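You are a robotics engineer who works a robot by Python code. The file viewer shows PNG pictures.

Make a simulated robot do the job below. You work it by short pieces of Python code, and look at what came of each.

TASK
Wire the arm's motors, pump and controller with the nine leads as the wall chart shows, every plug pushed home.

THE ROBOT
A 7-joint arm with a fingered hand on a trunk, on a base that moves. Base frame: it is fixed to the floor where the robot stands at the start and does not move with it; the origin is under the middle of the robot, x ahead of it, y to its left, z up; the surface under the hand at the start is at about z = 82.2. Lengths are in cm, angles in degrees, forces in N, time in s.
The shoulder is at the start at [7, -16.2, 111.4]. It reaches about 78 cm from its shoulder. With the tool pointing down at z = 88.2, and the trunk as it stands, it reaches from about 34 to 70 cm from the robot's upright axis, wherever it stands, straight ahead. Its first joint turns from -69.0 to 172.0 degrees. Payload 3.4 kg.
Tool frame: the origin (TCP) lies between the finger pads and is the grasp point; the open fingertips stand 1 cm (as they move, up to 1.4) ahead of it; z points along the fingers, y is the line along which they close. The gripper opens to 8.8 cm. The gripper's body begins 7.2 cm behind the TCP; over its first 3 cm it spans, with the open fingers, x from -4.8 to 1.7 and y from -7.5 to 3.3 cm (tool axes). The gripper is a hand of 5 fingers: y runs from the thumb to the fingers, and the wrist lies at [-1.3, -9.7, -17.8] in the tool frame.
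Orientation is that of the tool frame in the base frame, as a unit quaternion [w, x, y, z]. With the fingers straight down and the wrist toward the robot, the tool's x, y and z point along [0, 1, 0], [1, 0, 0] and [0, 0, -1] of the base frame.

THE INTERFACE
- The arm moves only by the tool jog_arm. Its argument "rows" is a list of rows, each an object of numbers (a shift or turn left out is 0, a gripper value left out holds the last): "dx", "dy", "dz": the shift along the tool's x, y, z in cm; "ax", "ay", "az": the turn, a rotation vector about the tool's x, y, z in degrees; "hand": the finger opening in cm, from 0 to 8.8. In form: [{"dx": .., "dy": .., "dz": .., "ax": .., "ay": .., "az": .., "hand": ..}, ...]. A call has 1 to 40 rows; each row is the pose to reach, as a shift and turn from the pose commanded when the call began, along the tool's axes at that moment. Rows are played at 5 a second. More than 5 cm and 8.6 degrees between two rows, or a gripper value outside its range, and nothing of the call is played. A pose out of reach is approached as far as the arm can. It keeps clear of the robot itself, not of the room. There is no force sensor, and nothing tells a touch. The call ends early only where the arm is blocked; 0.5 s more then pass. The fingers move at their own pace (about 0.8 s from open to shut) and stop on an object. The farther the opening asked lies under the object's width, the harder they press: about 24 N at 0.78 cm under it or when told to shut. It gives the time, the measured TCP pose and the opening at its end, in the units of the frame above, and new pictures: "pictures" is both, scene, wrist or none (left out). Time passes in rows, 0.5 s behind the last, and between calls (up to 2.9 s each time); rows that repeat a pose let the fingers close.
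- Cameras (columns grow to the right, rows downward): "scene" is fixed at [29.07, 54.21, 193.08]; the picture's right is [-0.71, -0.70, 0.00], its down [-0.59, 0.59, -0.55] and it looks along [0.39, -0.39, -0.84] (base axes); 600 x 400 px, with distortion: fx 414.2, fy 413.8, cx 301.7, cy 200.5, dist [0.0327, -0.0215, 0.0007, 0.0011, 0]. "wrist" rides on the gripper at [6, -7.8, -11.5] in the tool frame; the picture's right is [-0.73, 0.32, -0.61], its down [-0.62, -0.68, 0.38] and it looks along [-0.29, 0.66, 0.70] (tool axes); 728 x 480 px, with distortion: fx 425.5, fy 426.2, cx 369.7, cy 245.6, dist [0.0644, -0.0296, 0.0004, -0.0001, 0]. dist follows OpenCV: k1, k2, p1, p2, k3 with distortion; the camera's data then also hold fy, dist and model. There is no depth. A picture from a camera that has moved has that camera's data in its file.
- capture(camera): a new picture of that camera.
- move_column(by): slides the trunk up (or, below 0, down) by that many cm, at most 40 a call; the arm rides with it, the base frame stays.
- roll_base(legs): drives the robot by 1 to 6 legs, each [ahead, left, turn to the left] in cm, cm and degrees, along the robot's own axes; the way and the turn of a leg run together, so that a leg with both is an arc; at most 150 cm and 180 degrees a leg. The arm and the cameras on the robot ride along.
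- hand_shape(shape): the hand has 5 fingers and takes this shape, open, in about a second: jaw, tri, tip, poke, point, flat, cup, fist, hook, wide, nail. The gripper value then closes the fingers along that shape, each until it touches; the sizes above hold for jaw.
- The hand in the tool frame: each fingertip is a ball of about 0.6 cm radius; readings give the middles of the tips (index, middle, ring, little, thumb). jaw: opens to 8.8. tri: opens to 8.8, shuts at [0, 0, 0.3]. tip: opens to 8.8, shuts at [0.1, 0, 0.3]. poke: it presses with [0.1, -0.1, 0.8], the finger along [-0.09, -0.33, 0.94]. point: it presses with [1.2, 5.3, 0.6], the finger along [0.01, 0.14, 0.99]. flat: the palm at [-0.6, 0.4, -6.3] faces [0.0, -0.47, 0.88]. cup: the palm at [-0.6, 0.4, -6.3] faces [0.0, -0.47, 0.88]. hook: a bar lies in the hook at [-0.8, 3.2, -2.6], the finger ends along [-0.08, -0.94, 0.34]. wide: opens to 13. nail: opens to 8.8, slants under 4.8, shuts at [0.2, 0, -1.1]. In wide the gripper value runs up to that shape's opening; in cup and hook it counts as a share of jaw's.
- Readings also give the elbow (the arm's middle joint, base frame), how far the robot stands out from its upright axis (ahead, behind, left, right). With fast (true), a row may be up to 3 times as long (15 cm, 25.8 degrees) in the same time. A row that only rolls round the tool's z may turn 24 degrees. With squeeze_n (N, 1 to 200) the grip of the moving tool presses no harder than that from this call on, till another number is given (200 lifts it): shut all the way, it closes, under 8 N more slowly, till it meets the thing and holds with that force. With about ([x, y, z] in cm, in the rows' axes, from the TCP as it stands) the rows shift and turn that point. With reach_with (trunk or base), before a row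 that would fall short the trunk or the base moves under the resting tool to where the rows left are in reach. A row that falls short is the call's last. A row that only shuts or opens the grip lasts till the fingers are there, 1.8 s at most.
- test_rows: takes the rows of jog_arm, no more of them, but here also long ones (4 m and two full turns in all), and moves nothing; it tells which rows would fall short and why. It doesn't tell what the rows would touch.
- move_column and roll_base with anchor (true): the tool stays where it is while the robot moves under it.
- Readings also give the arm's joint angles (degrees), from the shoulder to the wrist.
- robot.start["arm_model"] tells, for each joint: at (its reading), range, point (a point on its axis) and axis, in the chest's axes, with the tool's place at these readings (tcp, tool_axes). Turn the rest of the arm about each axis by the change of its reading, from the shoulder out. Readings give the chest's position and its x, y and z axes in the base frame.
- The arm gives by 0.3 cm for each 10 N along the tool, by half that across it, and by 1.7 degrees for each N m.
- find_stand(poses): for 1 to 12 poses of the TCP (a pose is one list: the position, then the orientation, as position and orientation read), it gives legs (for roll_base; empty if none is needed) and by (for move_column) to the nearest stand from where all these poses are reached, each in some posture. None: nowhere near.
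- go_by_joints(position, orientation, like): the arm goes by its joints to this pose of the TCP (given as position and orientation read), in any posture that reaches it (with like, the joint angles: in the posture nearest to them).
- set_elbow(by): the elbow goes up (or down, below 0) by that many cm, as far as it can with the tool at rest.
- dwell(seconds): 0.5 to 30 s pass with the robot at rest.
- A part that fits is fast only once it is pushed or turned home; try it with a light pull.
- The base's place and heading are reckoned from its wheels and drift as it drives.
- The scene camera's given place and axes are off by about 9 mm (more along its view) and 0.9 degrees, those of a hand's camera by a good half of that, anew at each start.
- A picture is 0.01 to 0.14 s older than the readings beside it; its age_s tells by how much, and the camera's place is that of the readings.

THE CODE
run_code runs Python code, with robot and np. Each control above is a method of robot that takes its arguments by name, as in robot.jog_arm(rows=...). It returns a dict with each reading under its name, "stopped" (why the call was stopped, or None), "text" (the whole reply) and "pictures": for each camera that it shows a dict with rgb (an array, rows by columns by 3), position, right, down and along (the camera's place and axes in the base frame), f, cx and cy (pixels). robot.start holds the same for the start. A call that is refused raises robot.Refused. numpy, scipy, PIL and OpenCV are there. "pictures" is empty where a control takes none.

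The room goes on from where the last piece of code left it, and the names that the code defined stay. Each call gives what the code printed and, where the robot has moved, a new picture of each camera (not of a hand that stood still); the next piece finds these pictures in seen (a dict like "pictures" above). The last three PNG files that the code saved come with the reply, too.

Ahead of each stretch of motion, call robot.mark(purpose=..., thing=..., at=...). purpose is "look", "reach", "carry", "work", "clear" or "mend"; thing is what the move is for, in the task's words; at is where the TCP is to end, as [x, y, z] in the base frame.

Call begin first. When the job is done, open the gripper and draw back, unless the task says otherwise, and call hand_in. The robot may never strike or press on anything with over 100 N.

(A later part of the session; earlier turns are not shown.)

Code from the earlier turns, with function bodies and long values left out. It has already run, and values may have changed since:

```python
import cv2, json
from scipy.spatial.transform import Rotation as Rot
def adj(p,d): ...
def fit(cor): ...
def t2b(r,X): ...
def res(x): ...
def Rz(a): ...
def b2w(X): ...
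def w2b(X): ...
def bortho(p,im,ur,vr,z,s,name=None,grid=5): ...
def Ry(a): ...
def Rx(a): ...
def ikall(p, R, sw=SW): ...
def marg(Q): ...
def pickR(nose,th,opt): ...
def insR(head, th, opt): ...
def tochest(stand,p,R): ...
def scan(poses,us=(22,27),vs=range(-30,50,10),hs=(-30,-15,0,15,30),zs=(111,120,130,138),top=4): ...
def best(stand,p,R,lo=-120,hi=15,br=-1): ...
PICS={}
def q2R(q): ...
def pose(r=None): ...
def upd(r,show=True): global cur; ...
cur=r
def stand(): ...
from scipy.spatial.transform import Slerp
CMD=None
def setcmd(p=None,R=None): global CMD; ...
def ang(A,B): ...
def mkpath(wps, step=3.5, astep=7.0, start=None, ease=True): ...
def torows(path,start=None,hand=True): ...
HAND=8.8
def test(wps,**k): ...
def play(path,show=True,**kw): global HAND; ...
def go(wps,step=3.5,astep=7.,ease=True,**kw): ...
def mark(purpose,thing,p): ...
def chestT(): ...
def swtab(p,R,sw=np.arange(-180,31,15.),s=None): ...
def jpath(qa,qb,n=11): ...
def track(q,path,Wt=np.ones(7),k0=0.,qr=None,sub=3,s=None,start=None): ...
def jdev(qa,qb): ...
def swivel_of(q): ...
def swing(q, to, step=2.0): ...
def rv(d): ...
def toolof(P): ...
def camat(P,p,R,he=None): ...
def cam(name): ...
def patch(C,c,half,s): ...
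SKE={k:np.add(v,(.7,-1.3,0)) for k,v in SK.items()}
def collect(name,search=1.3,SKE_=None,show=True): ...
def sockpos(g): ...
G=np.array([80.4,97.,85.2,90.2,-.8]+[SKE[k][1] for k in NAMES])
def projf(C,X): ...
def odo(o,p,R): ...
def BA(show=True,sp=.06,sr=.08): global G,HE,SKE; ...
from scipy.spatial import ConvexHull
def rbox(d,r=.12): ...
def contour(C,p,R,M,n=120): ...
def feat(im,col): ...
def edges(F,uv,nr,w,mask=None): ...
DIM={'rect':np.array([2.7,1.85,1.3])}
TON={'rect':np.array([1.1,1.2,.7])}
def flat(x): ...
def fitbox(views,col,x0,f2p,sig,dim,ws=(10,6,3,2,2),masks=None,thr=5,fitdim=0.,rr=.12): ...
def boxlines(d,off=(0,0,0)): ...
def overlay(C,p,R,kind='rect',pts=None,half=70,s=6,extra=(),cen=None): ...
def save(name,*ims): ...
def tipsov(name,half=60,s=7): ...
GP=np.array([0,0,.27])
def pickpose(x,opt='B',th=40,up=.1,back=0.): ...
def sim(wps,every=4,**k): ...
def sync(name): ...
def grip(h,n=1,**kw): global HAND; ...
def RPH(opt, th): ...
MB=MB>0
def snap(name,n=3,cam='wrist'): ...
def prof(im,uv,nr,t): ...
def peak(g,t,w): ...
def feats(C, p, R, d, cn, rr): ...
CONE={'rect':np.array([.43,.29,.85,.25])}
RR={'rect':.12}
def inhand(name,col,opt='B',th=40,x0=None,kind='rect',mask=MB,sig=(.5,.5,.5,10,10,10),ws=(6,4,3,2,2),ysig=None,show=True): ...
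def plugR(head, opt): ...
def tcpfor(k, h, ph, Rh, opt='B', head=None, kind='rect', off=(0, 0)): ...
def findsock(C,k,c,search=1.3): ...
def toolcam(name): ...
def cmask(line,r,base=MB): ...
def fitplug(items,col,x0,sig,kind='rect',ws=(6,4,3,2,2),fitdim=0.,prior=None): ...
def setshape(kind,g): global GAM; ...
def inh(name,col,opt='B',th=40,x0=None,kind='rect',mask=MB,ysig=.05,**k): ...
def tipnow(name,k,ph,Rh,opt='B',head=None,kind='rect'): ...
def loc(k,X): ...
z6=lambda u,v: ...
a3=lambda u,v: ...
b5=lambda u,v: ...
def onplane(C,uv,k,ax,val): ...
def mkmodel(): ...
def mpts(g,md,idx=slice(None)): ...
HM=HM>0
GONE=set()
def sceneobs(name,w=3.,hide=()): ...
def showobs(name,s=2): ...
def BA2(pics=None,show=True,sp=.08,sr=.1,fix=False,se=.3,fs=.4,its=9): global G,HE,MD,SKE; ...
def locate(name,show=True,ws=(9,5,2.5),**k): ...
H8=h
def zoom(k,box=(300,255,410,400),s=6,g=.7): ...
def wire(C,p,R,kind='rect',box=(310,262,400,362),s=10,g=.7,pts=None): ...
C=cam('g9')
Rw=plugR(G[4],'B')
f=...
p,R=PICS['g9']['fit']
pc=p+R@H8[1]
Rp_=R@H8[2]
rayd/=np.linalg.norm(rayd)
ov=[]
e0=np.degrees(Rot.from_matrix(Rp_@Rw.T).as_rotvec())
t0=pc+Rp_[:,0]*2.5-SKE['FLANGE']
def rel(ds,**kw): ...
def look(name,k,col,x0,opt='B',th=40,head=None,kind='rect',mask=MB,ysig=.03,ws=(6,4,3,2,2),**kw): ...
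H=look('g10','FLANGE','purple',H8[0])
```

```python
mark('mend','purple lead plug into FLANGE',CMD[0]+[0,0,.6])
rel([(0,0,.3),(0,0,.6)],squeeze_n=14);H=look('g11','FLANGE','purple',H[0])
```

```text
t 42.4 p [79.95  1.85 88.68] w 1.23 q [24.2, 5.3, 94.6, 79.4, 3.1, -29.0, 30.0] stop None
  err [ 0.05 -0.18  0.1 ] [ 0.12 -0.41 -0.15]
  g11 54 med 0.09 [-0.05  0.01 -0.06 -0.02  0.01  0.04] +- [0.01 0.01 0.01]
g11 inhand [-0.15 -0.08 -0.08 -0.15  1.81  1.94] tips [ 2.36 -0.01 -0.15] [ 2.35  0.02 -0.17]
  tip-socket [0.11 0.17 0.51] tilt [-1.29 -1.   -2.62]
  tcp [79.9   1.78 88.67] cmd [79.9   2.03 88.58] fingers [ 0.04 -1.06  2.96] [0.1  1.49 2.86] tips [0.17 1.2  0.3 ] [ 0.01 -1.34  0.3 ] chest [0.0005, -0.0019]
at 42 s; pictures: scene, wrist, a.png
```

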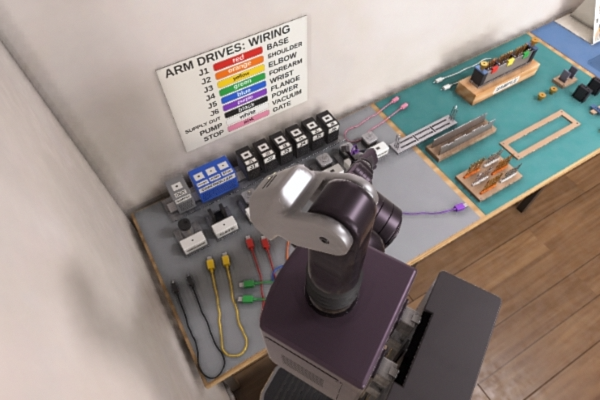

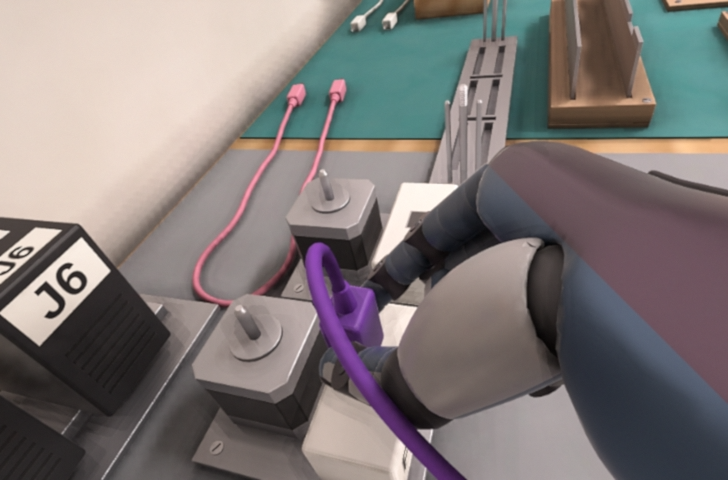

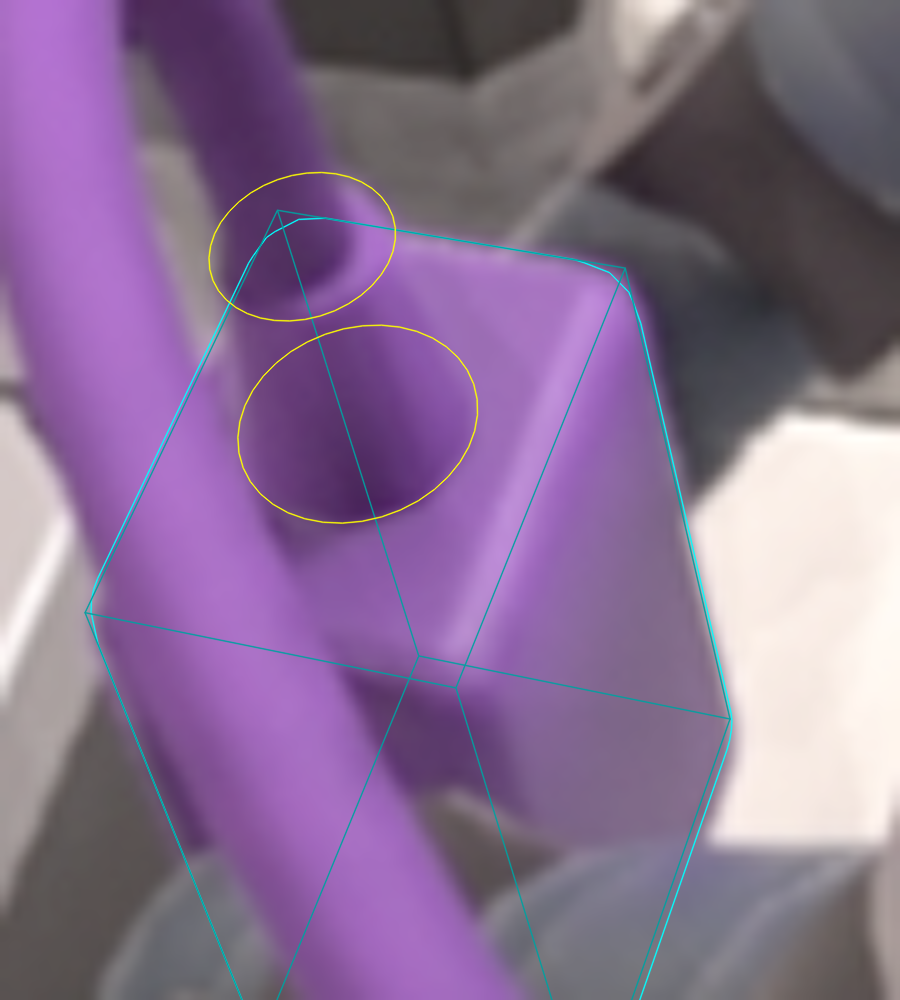

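```python
def nudge(d,rot=(0,0,0),H=None,kind='rect',n=1,**kw):
    # shift the tongue's tip by d and turn about it, from the commanded pose
    p,R=CMD;tip=H[1]+H[2][:,0]*(DIM[kind][0]/2+TON[kind][0]);path=[]
    for t in np.arange(1,n+1)/n:
        R2=rv(np.array(rot,float)*t)@R;path.append((p+R@tip+np.array(d,float)*t-R2@tip,R2,HAND))
    return play(path,**kw)
nudge((-.13,-.1,-.15),(0,0,2),H);H=look('g12','FLANGE','purple',H[0])
```

```text
t 43.1 p [79.82  1.75 88.5 ] w 1.24 q [21.8, 5.6, 93.0, 79.2, 6.2, -30.2, 29.3] stop None
  err [ 0.05 -0.17  0.07] [ 0.36 -0.4  -0.15]
  g12 59 med 0.05 [-0.06 -0.   -0.04  0.02  0.   -0.06] +- [0.01 0.01 0.01]
g12 inhand [-0.16 -0.09 -0.11  2.99  2.59  3.03] tips [ 2.34  0.03 -0.19] [ 2.33  0.05 -0.24]
  tip-socket [-0.01  0.05  0.38] tilt [-2.25 -1.69 -3.82]
  tcp [79.73  1.68 88.52] cmd [79.77  1.92 88.43] fingers [-0.09 -1.14  2.81] [-0.12  1.4   2.72] tips [0.17 1.2  0.3 ] [ 0.01 -1.34  0.3 ] chest [0.0003, -0.002]
at 43 s; pictures: scene, wrist, a.png
```

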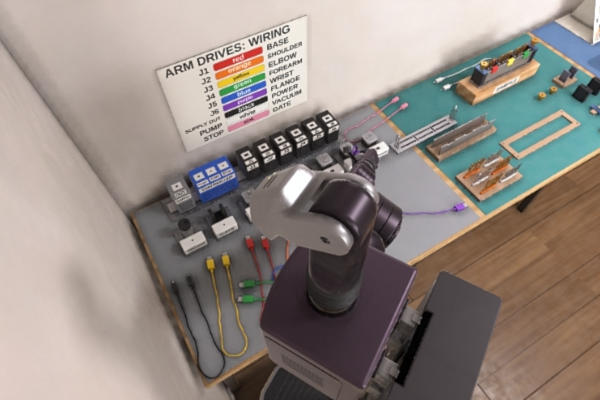

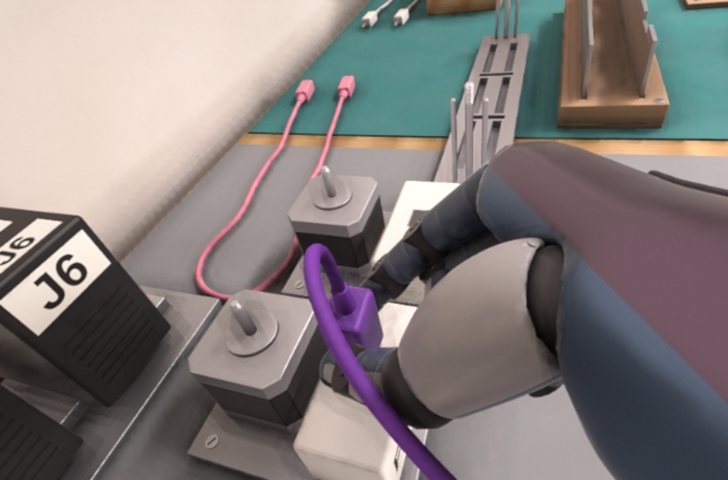

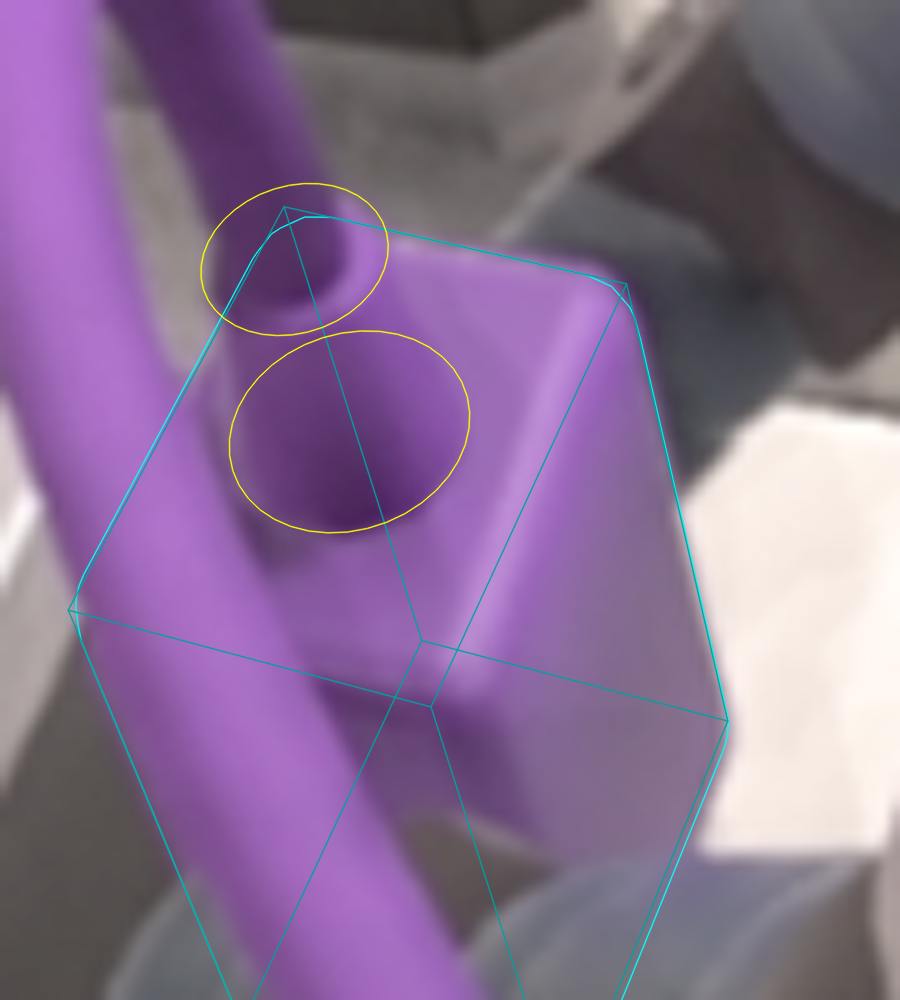

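```python
mark('work','purple lead plug into FLANGE',CMD[0]-[0,0,1.5])
rel([(.02,-.02,-.25),(.02,-.02,-.5),(.02,-.02,-.8)]);H=look('g13','FLANGE','purple',H[0])
```

```text
t 44.2 p [79.74  1.72 87.94] w 1.08 q [21.2, 5.9, 92.8, 77.3, 6.9, -28.4, 29.1] stop None
  err [-0.05 -0.18  0.31] [ 0.12 -0.58 -0.15]
  g13 55 med 0.07 [ 0.   -0.03 -0.02 -0.    0.02  0.  ] +- [0.01 0.01 0.02]
g13 inhand [-0.17 -0.01 -0.1  -0.68  3.09  2.16] tips [ 2.32  0.08 -0.23] [ 2.33  0.08 -0.24]
  tip-socket [-0.02 -0.03 -0.22] tilt [-1.58 -2.35 -0.08]
  tcp [79.69  1.65 87.92] cmd [79.79  1.9  87.63] fingers [-0.18 -1.29  2.01] [-0.26  1.36  2.12] tips [-0.01  1.32  0.4 ] [-0.05 -1.33  0.22] chest [0.0, -0.0015]
at 44 s; pictures: scene, wrist, a.png
```

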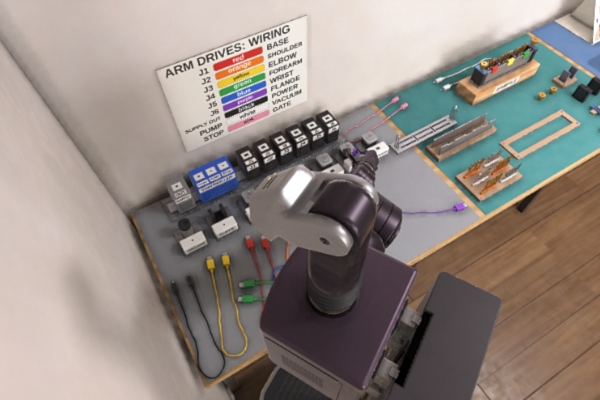

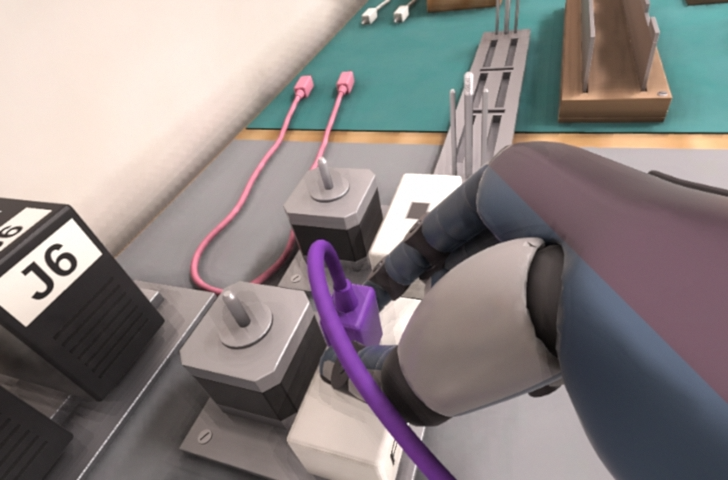

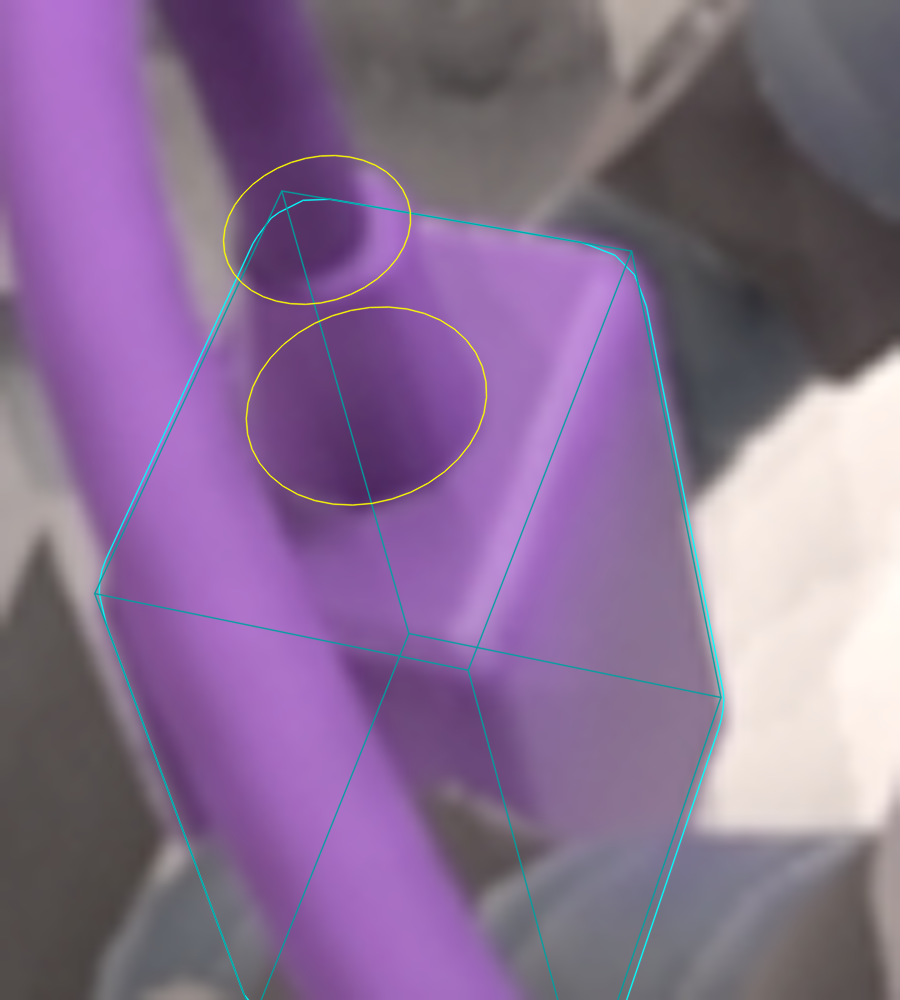

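```python
rel([(.03,0,-.3),(.06,0,-.6),(.08,0,-.9),(.08,0,-1.05)],squeeze_n=22);H=look('g14','FLANGE','purple',H[0])
```

```text
t 45.5 p [79.75  1.58 87.19] w 1.13 q [20.5, 6.7, 92.5, 74.4, 7.9, -26.1, 29.0] stop None
  err [-0.12 -0.32  0.61] [-0.07 -0.81 -0.23]
  g14 55 med 0.06 [ 0.    0.03 -0.    0.   -0.06  0.04] +- [0.01 0.01 0.01]
g14 inhand [-0.48 -0.1  -0.11  3.3   2.38  2.86] tips [ 1.93  0.19 -0.25] [ 2.08 -0.13 -0.18]
  tip-socket [ 0.05 -0.09 -0.61] tilt [-2.4  -1.92 -4.15]
  tcp [79.77  1.55 87.21] cmd [79.87  1.9  86.58] fingers [-0.02 -1.27  1.46] [0.11 1.28 1.58] tips [0.16 1.19 0.35] [ 0.27 -1.36  0.33] chest [-0.001, -0.0001]
at 46 s; pictures: scene, wrist, a.png
```

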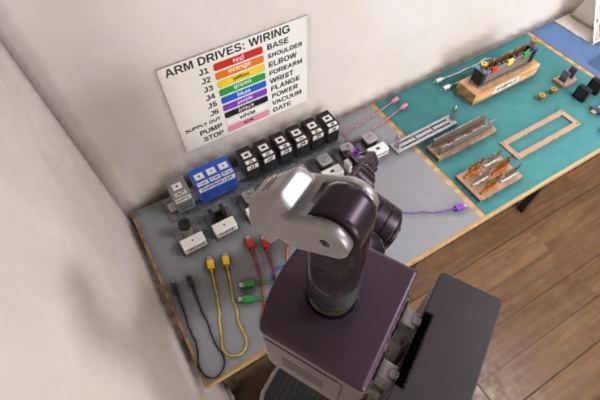

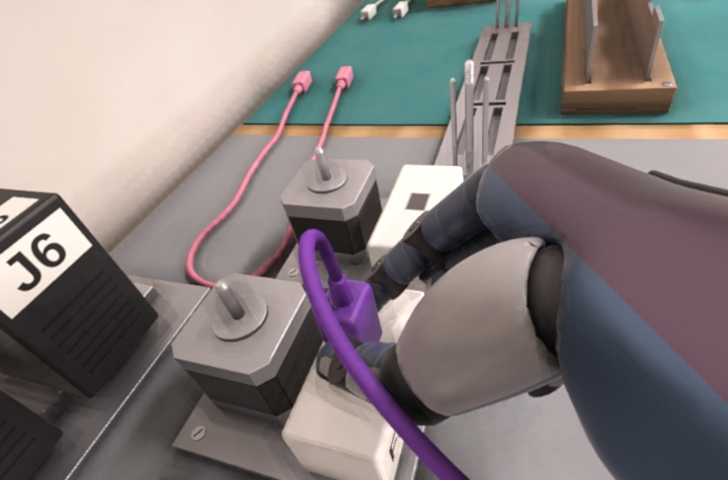

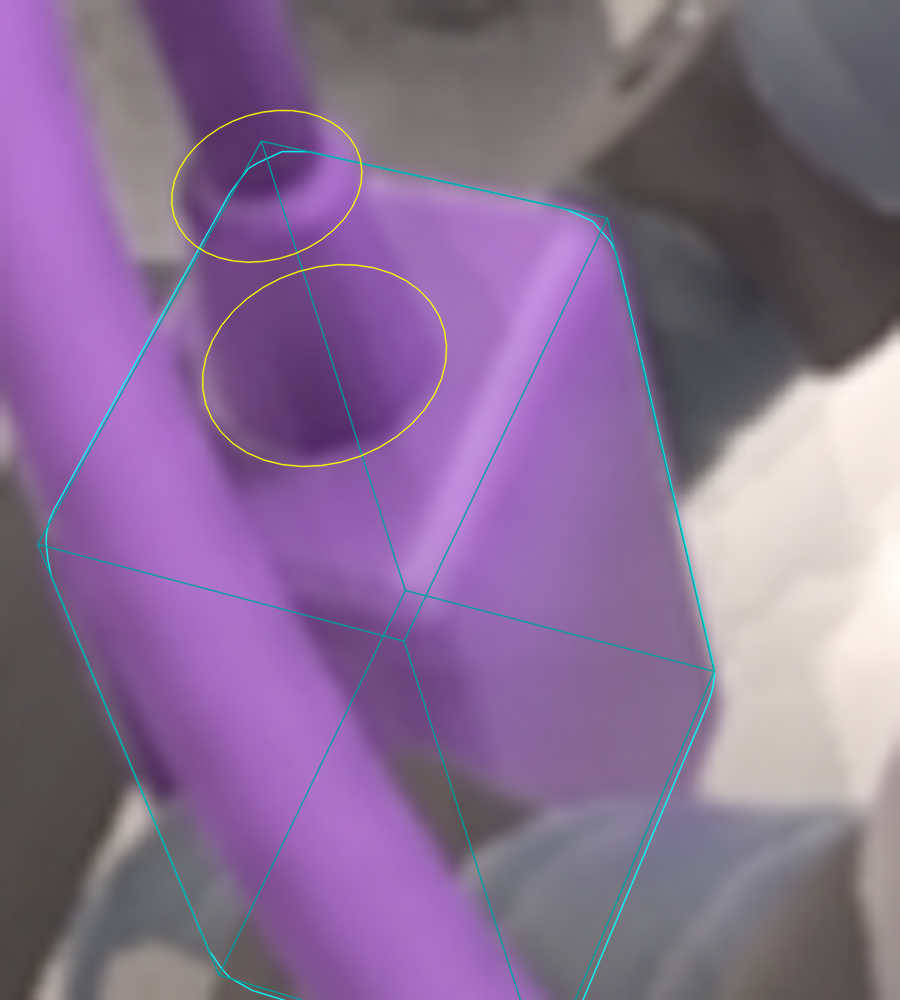

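```python
def depth(name,k,col,z0=(-1.1,-.7),opt='B',head=None,kind='rect',mask=MB,out='a.png',tilt=1.,**kw):
    C=cam(name);Rw=plugR(G[4] if head is None else head,opt);setshape(kind,0);L=DIM[kind][0]/2+TON[kind][0]
    f=lambda x:(SKE[k]+x[:3]-(rv(x[3:])@Rw)[:,0]*L,rv(x[3:])@Rw);o=[]
    for z in z0:
        x,sh,qq,pts,sd=fitplug([(C,f,mask)],col,[0,0,z,0,0,0],[.01,.01,1,tilt*.4,tilt*.4,.6 if kind=='rect' else 10],kind,ws=(5,3,2,2));o.append((qq[1]/qq[0],x,qq,pts))
    _,x,qq,pts=min(o,key=lambda a:a[0]);print(name,k,'seated',x,qq)
    if out: save(out,wire(C,*f(x),kind,pts=pts[0],**kw))
    return x
depth('g13','FLANGE','purple',(-.2,-.4),out='b.png');depth('g14','FLANGE','purple')
```

```text
g13 FLANGE seated [-0.01 -0.01 -0.44  0.51 -1.07 -0.02] (94, 0.302)
g14 FLANGE seated [-0.   -0.   -1.09  0.06 -0.23 -0.13] (65, 0.253)
at 46 s; pictures: b.png, a.png
```

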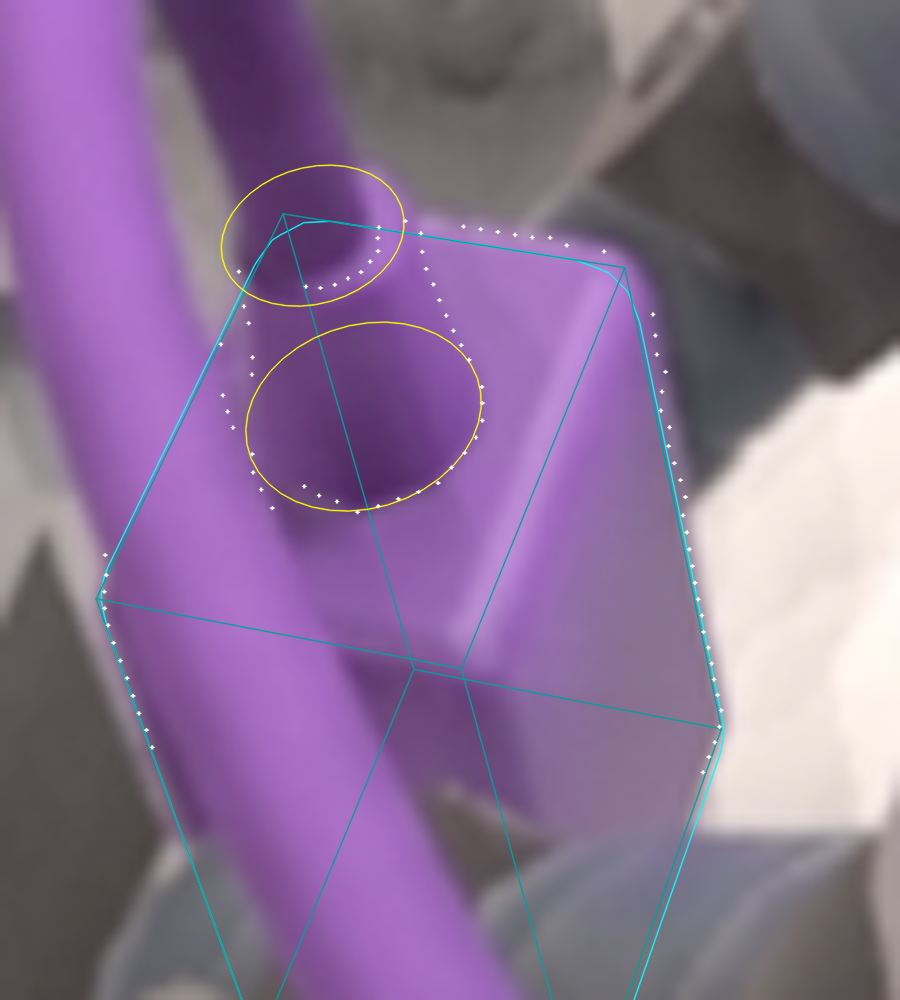

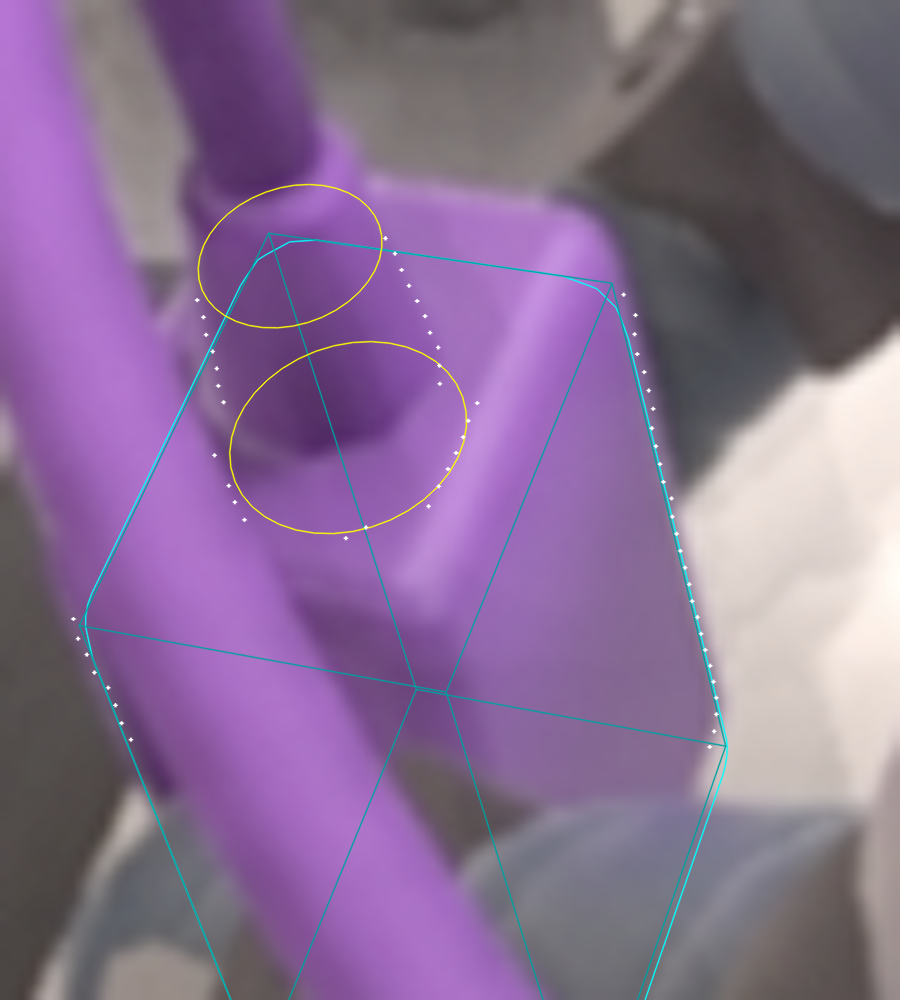

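```python
def depth(name,k,col,z0=(-1.15,-.95,-.75,-.55,-.35),opt='B',head=None,kind='rect',mask=MB,out='a.png',tilt=1.5,**kw):
    C=cam(name);Rw=plugR(G[4] if head is None else head,opt);setshape(kind,0);L=DIM[kind][0]/2+TON[kind][0]
    f=lambda x:(SKE[k]+x[:3]-(rv(x[3:])@Rw)[:,0]*L,rv(x[3:])@Rw);o=[]
    for z in z0:
        x,sh,qq,pts,sd=fitplug([(C,f,mask)],col,[0,0,z,0,0,0],[.015,.015,1,tilt*.4,tilt*.4,.6 if kind=='rect' else 10],kind,ws=(4,3,2));o.append((-qq[0]/(1+qq[1]),x,qq,pts))
    _,x,qq,pts=min(o,key=lambda a:a[0]);print(name,k,'seated',x,qq,[(round(a[1][2],2),a[2]) for a in o])
    if out: save(out,wire(C,*f(x),kind,pts=pts[0],**kw))
    return x
snap('g15');locate('g15');print(PICS['g15']['fit'][0],PICS['g14']['fit'][0])
depth('g15','FLANGE','purple')
```

```text
g15 55 med 0.07 [ 0.    0.03 -0.    0.   -0.06  0.04] +- [0.01 0.01 0.01]
[79.77  1.55 87.21] [79.77  1.55 87.21]
g15 FLANGE seated [-0.    0.   -0.72  0.6  -0.16 -0.29] (106, 0.517) [(np.float64(-1.1), (66, 0.285)), (np.float64(-0.7), (96, 0.498)), (np.float64(-0.72), (106, 0.517)), (np.float64(-0.72), (107, 0.541)), (np.float64(-0.54), (72, 0.64))]
at 46 s; pictures: a.png
```

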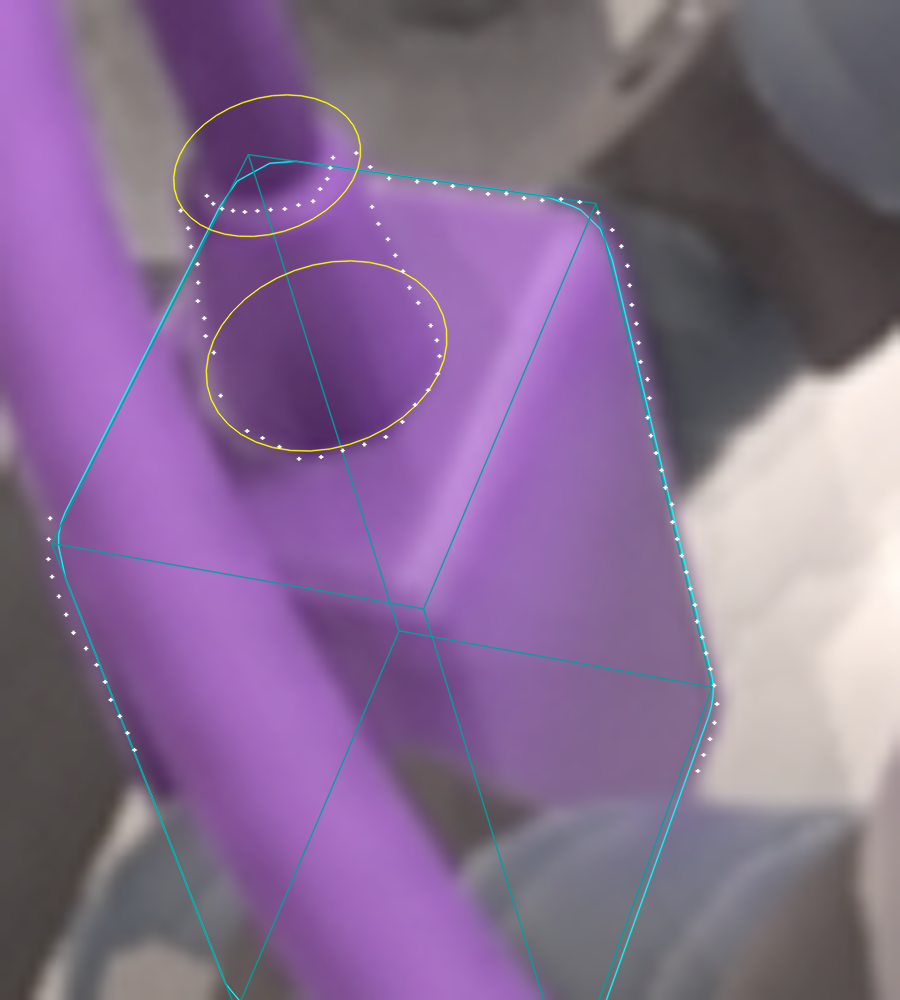

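```python
p,R=CMD
play([(p+[.02,.05,-.2],R,0.),(p+[.04,.1,-.4],R,0.),(p+[.05,.12,-.6],R,0.)],squeeze_n=200)
def seat(name,k,col,**kw):
    snap(name);locate(name);p,R=PICS[name]['fit'];T=PICS[name]['tips'];print('  tcp',p,'cmd',CMD[0],'fingers',p+R@T[0]-SKE[k],p+R@T[4]-SKE[k],'tips',T[0],T[4],'chest',cur['chest axes'][2][:2])
    return depth(name,k,col,**kw)
seat('g16','FLANGE','purple')
```

```text
t 46.6 p [79.82  1.6  86.94] w 1.02 q [20.2, 7.0, 92.2, 72.8, 8.4, -24.6, 28.9] stop None
  err [-0.1  -0.42  0.96] [-0.15 -0.98 -0.28]
  g16 54 med 0.09 [-0.   -0.03 -0.07 -0.02 -0.03  0.07] +- [0.01 0.01 0.01]
  tcp [79.81  1.57 86.85] cmd [79.92  2.02 85.98] fingers [-0.04 -1.27  1.08] [0.03 1.14 1.22] tips [0.1  1.22 0.32] [ 0.19 -1.19  0.23] chest [-0.0018, 0.0003]
g16 FLANGE seated [-0.   -0.   -1.09  0.55  0.   -0.14] (92, 0.563) [(np.float64(-1.09), (92, 0.563)), (np.float64(-1.09), (93, 0.589)), (np.float64(-1.08), (89, 0.528)), (np.float64(-0.74), (50, 0.551)), (np.float64(-0.56), (41, 0.466))]
at 47 s; pictures: scene, wrist, a.png
```

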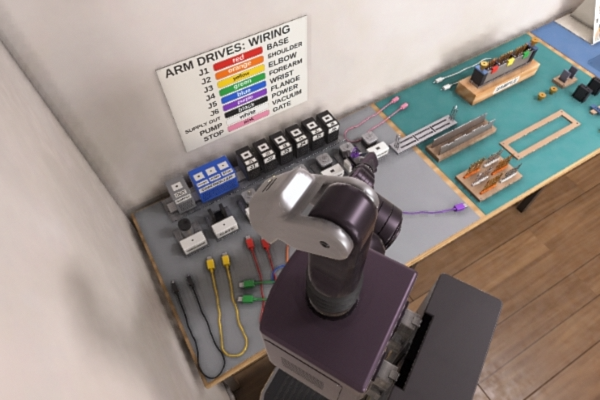

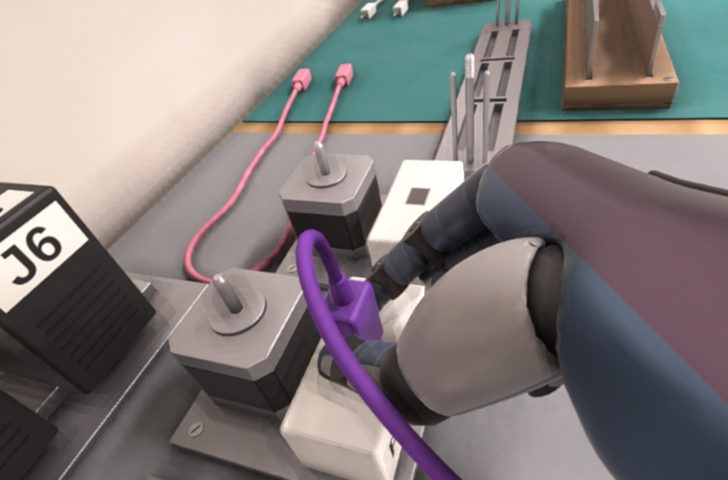

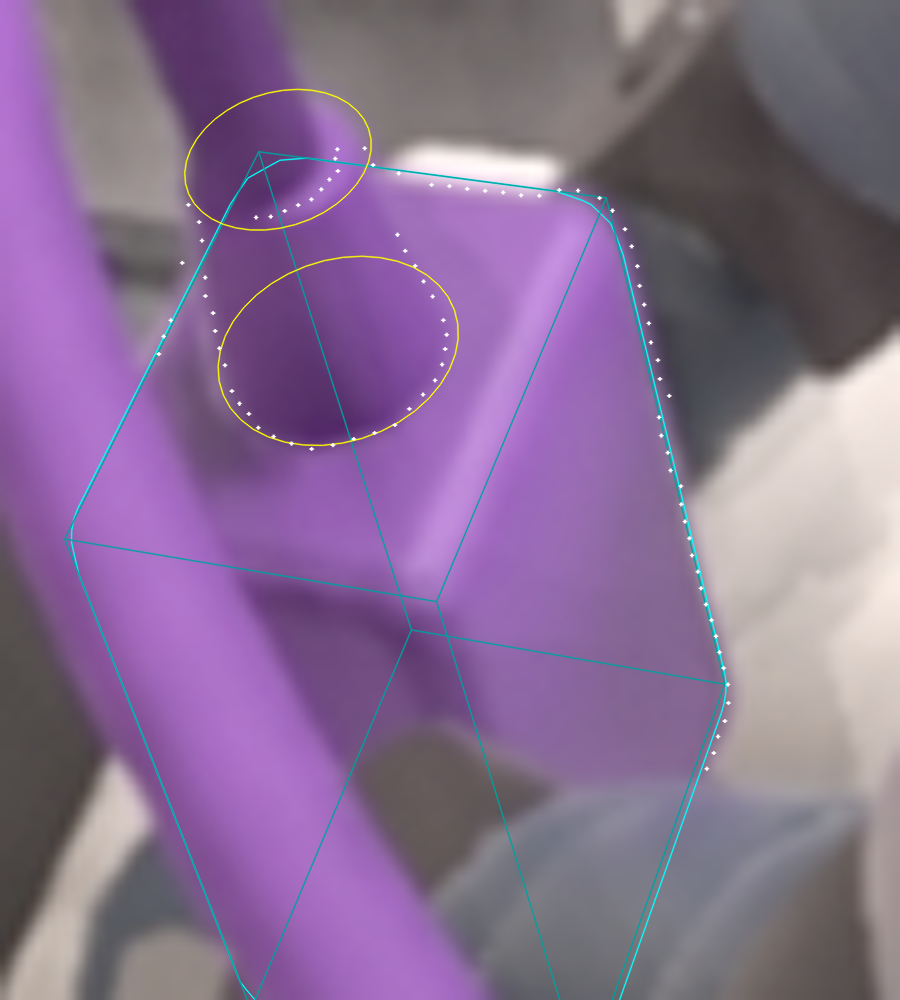

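```python
rel([(-.04,-.08,.35),(-.08,-.15,.7),(-.1,-.2,1.0)]);seat('g17','FLANGE','purple',z0=(-1.1,-.9,-.7))
```

```text
t 47.5 p [79.74  1.55 86.98] w 1.01 q [20.7, 6.7, 92.6, 74.6, 7.5, -26.6, 29.1] stop None
  err [-0.08 -0.27 -0.  ] [ 0.19 -0.32 -0.1 ]
  g17 53 med 0.07 [-0.01 -0.01  0.01  0.01 -0.09  0.02] +- [0.01 0.01 0.01]
  tcp [79.82  1.56 87.01] cmd [79.82  1.82 86.98] fingers [-0.03 -1.28  1.23] [-0.03  1.08  1.18] tips [0.1  1.22 0.32] [-0.01 -1.14  0.32] chest [0.0002, -0.0015]
g17 FLANGE seated [-0.   -0.   -1.1   0.46 -0.18 -0.04] (89, 0.523) [(np.float64(-1.1), (89, 0.523)), (np.float64(-1.1), (89, 0.524)), (np.float64(-1.07), (80, 0.513))]
at 47 s; pictures: scene, wrist, a.png
```

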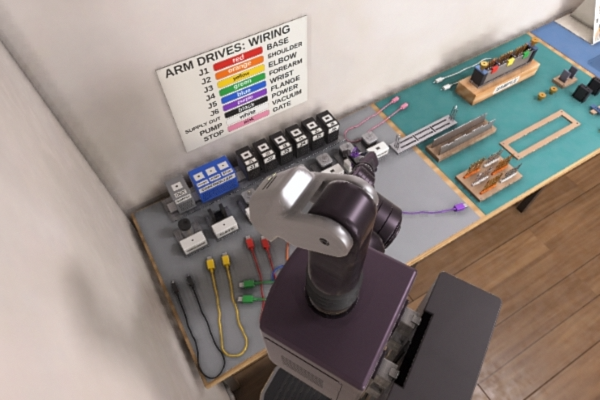

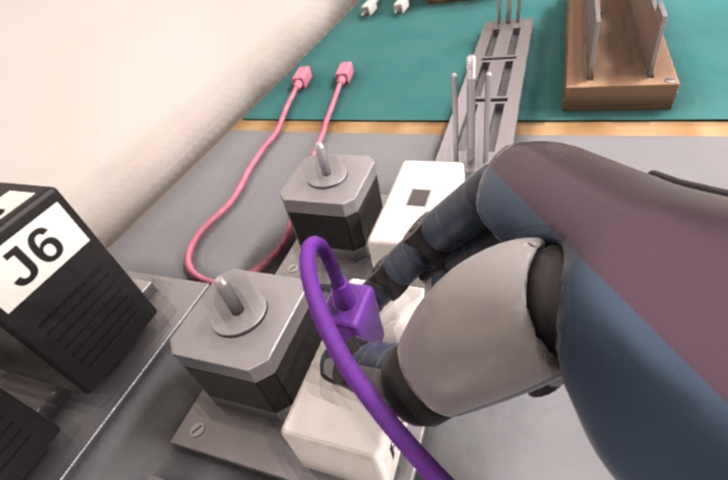

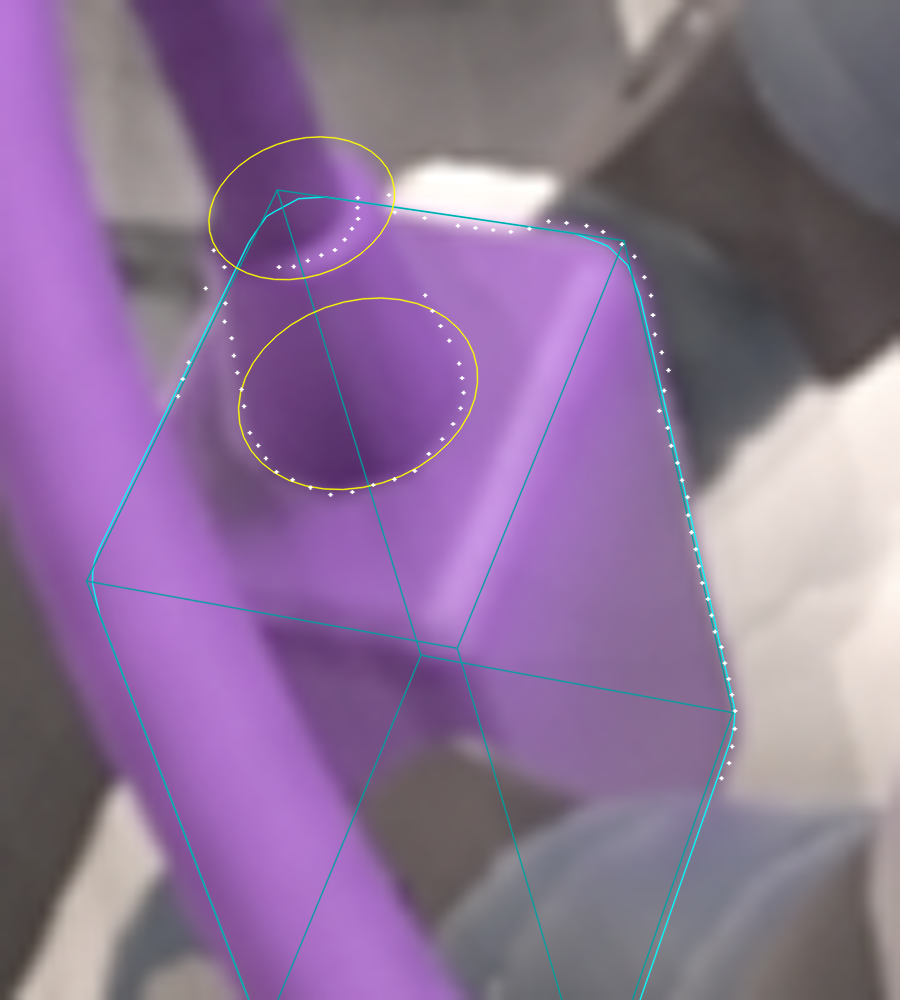

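```python
p,R=CMD;p=p+[0,0,.15]
play([(p,R,0.)]);mark('clear','purple lead plug',p+[-5,0,4])
play([(p,R,3.1),(p+[-1,0,.8],R,3.1),(p+[-2.8,0,2.2],R,3.1),(p+[-5,0,3.8],R,3.1)])
GONE.add('FLANGE');NOM=np.zeros((480,728),bool)
seat('g18','FLANGE','purple',z0=(-1.1,-.9,-.7),mask=HM,box=(240,290,350,420),s=8)
```

```text
t 48.1 p [79.84  1.69 87.08] w 1.05 q [20.8, 6.4, 92.7, 75.2, 7.3, -27.1, 29.1] stop None
  err [ 0.02 -0.13 -0.05] [ 0.35 -0.3  -0.15]
t 50.3 p [74.84  1.63 91.  ] w 2.93 q [18.1, 0.5, 95.0, 93.5, 11.0, -39.8, 28.3] stop None
  err [ 0.02 -0.19  0.07] [ 0.35 -0.3  -0.15]
  g18 57 med 0.09 [-0.15  0.07 -0.    0.01 -0.05 -0.01] +- [0.01 0.02 0.02]
  tcp [74.7   1.7  91.11] cmd [74.82  1.82 90.93] fingers [-5.19 -2.    5.12] [-5.07  2.38  5.35] tips [-0.06  2.09  0.43] [ 0.06 -2.3   0.32] chest [0.0004, -0.0019]
g18 FLANGE seated [ 0.01  0.   -1.13 -0.91  0.15  0.46] (165, 0.27) [(np.float64(-1.13), (163, 0.257)), (np.float64(-1.13), (165, 0.27)), (np.float64(-1.12), (164, 0.297))]
at 50 s; pictures: scene, wrist, a.png
```

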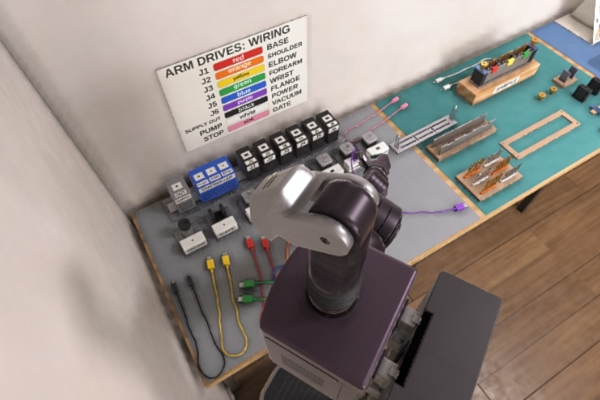

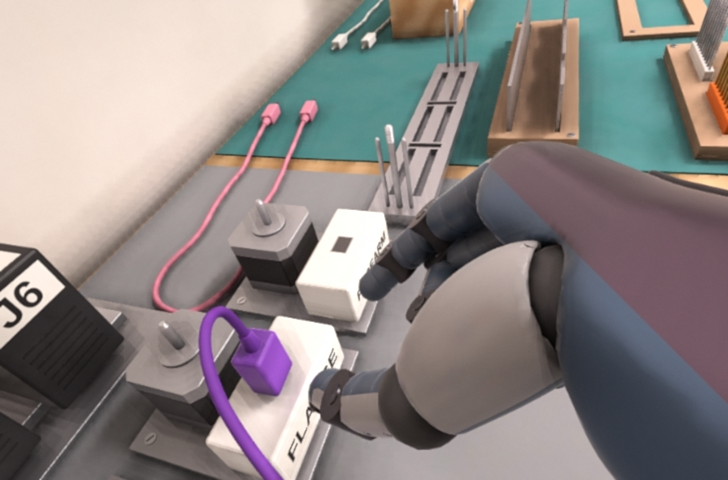

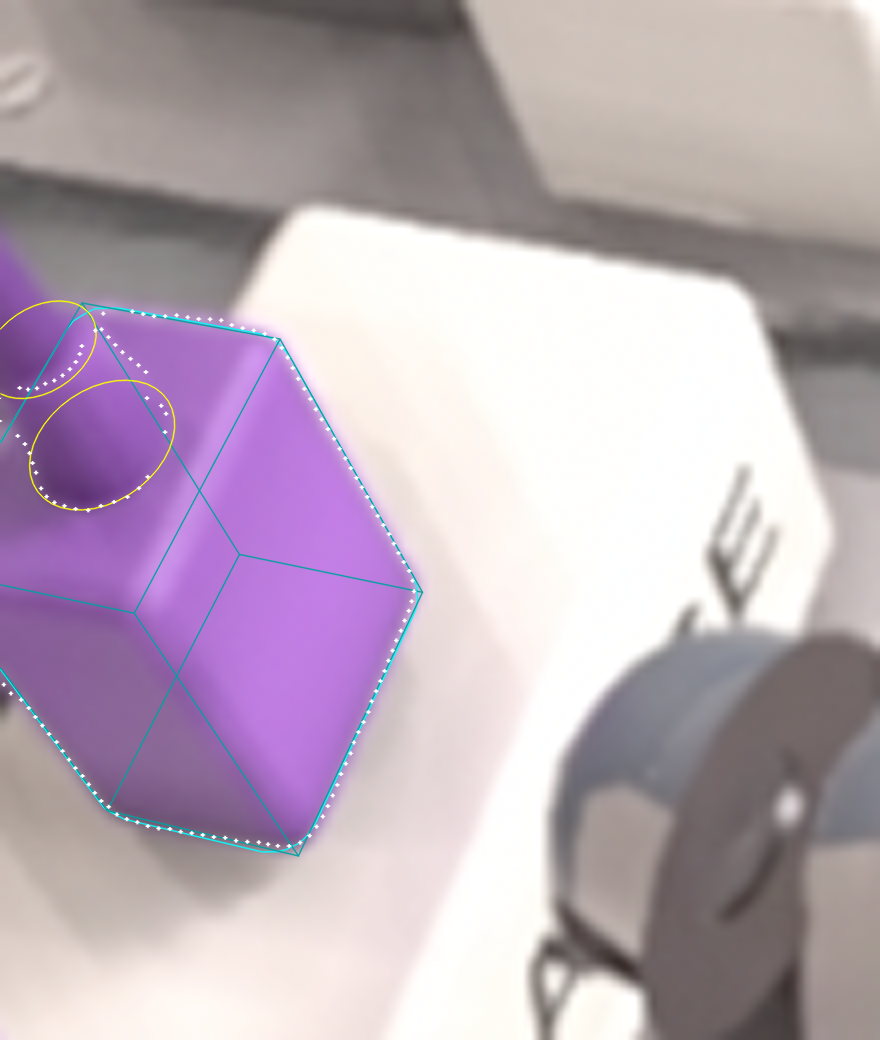

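```python
for k in('g10','g11','g12','g13','g15','g16','g17','g18'): sceneobs(k,2)
BA2(['w0','w1','w2','w3','w4','w6','w7','g4','g5','g7','g8','g11','g12','g13','g18'],show=1)
for k,z in(('g13',-.42),('g15',-.72),('g16',-1.1),('g17',-1.1)):
    locate(k,show=False,ws=(2.5,));p,R=PICS[k]['fit'];T=PICS[k]['tips'];print(k,RPH('B',40).T@(R.T@(SKE['FLANGE']+[0,0,z+2.5]-p)-GP),(T[0,1]+T[4,1])/2)
# true command: measured pose, less nothing (free air)
locate('g18',show=False);sync('g18')
xp=np.array([49.35,-15.62,82.98,-94.]);p,R=pickpose(xp,up=.05);mark('reach','purple lead, second plug',p)
wp=[((66,-6,95),Slerp([0,1],Rot.from_matrix([CMD[1],R]))(.45).as_matrix()),(p+[1.5,1,8],R,3.0),(p+[0,0,3],R,3.0)]
sim(wp);test(wp+[(p,R)])
```

```text
cost 145.3 HE [-0.29  0.25  0.06 -0.1   0.3  -0.09] +- [0.07 0.07 0.16 0.06 0.05 0.08]
G [80.48 96.28 85.66 91.25 -0.89] +- [0.09 0.09 0.16 0.15 0.09]
[58.48 48.48 37.47 28.48 19.48 10.49  1.49 -7.5  55.49 48.48 44.48 40.48 32.48 26.48 20.48 14.48  8.49  2.49]
[ 0.46  0.66  1.24  1.42 -3.71 -2.25  1.72 -4.06 -0.51 -2.55  1.92  2.11  0.17  2.68  0.31  0.22] {0: array([ 0.45, -0.19, -0.07]), 1: array([ 0.2 , -0.01,  0.05])}
  g18 57 med 0.07 [-0.12  0.06  0.02  0.02 -0.05 -0.  ] +- [0.03 0.03 0.03]
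g13 [ 0.02  0.02 -0.19] -0.0050000000000000044
g15 [-0.38 -0.08 -0.11] -0.08500000000000008
g16 [-0.36 -0.05 -0.07] 0.015000000000000013
g17 [-0.2  -0.06 -0.06] 0.040000000000000036
sim: worst 0.0 0.0 min margin 4.2 end [-58.  22.  47.  69.  30.  -3. -16.] -98
22 rows: every row is in reach
fingertips at the last pose, as now bent (base frame): [[46.0, -28.2, 82.8], [44.4, -25.2, 86.6], [44.0, -25.8, 88.0], [43.9, -26.1, 89.0], [42.0, -26.8, 82.9]]
at 50 s; pictures: scene, wrist
```

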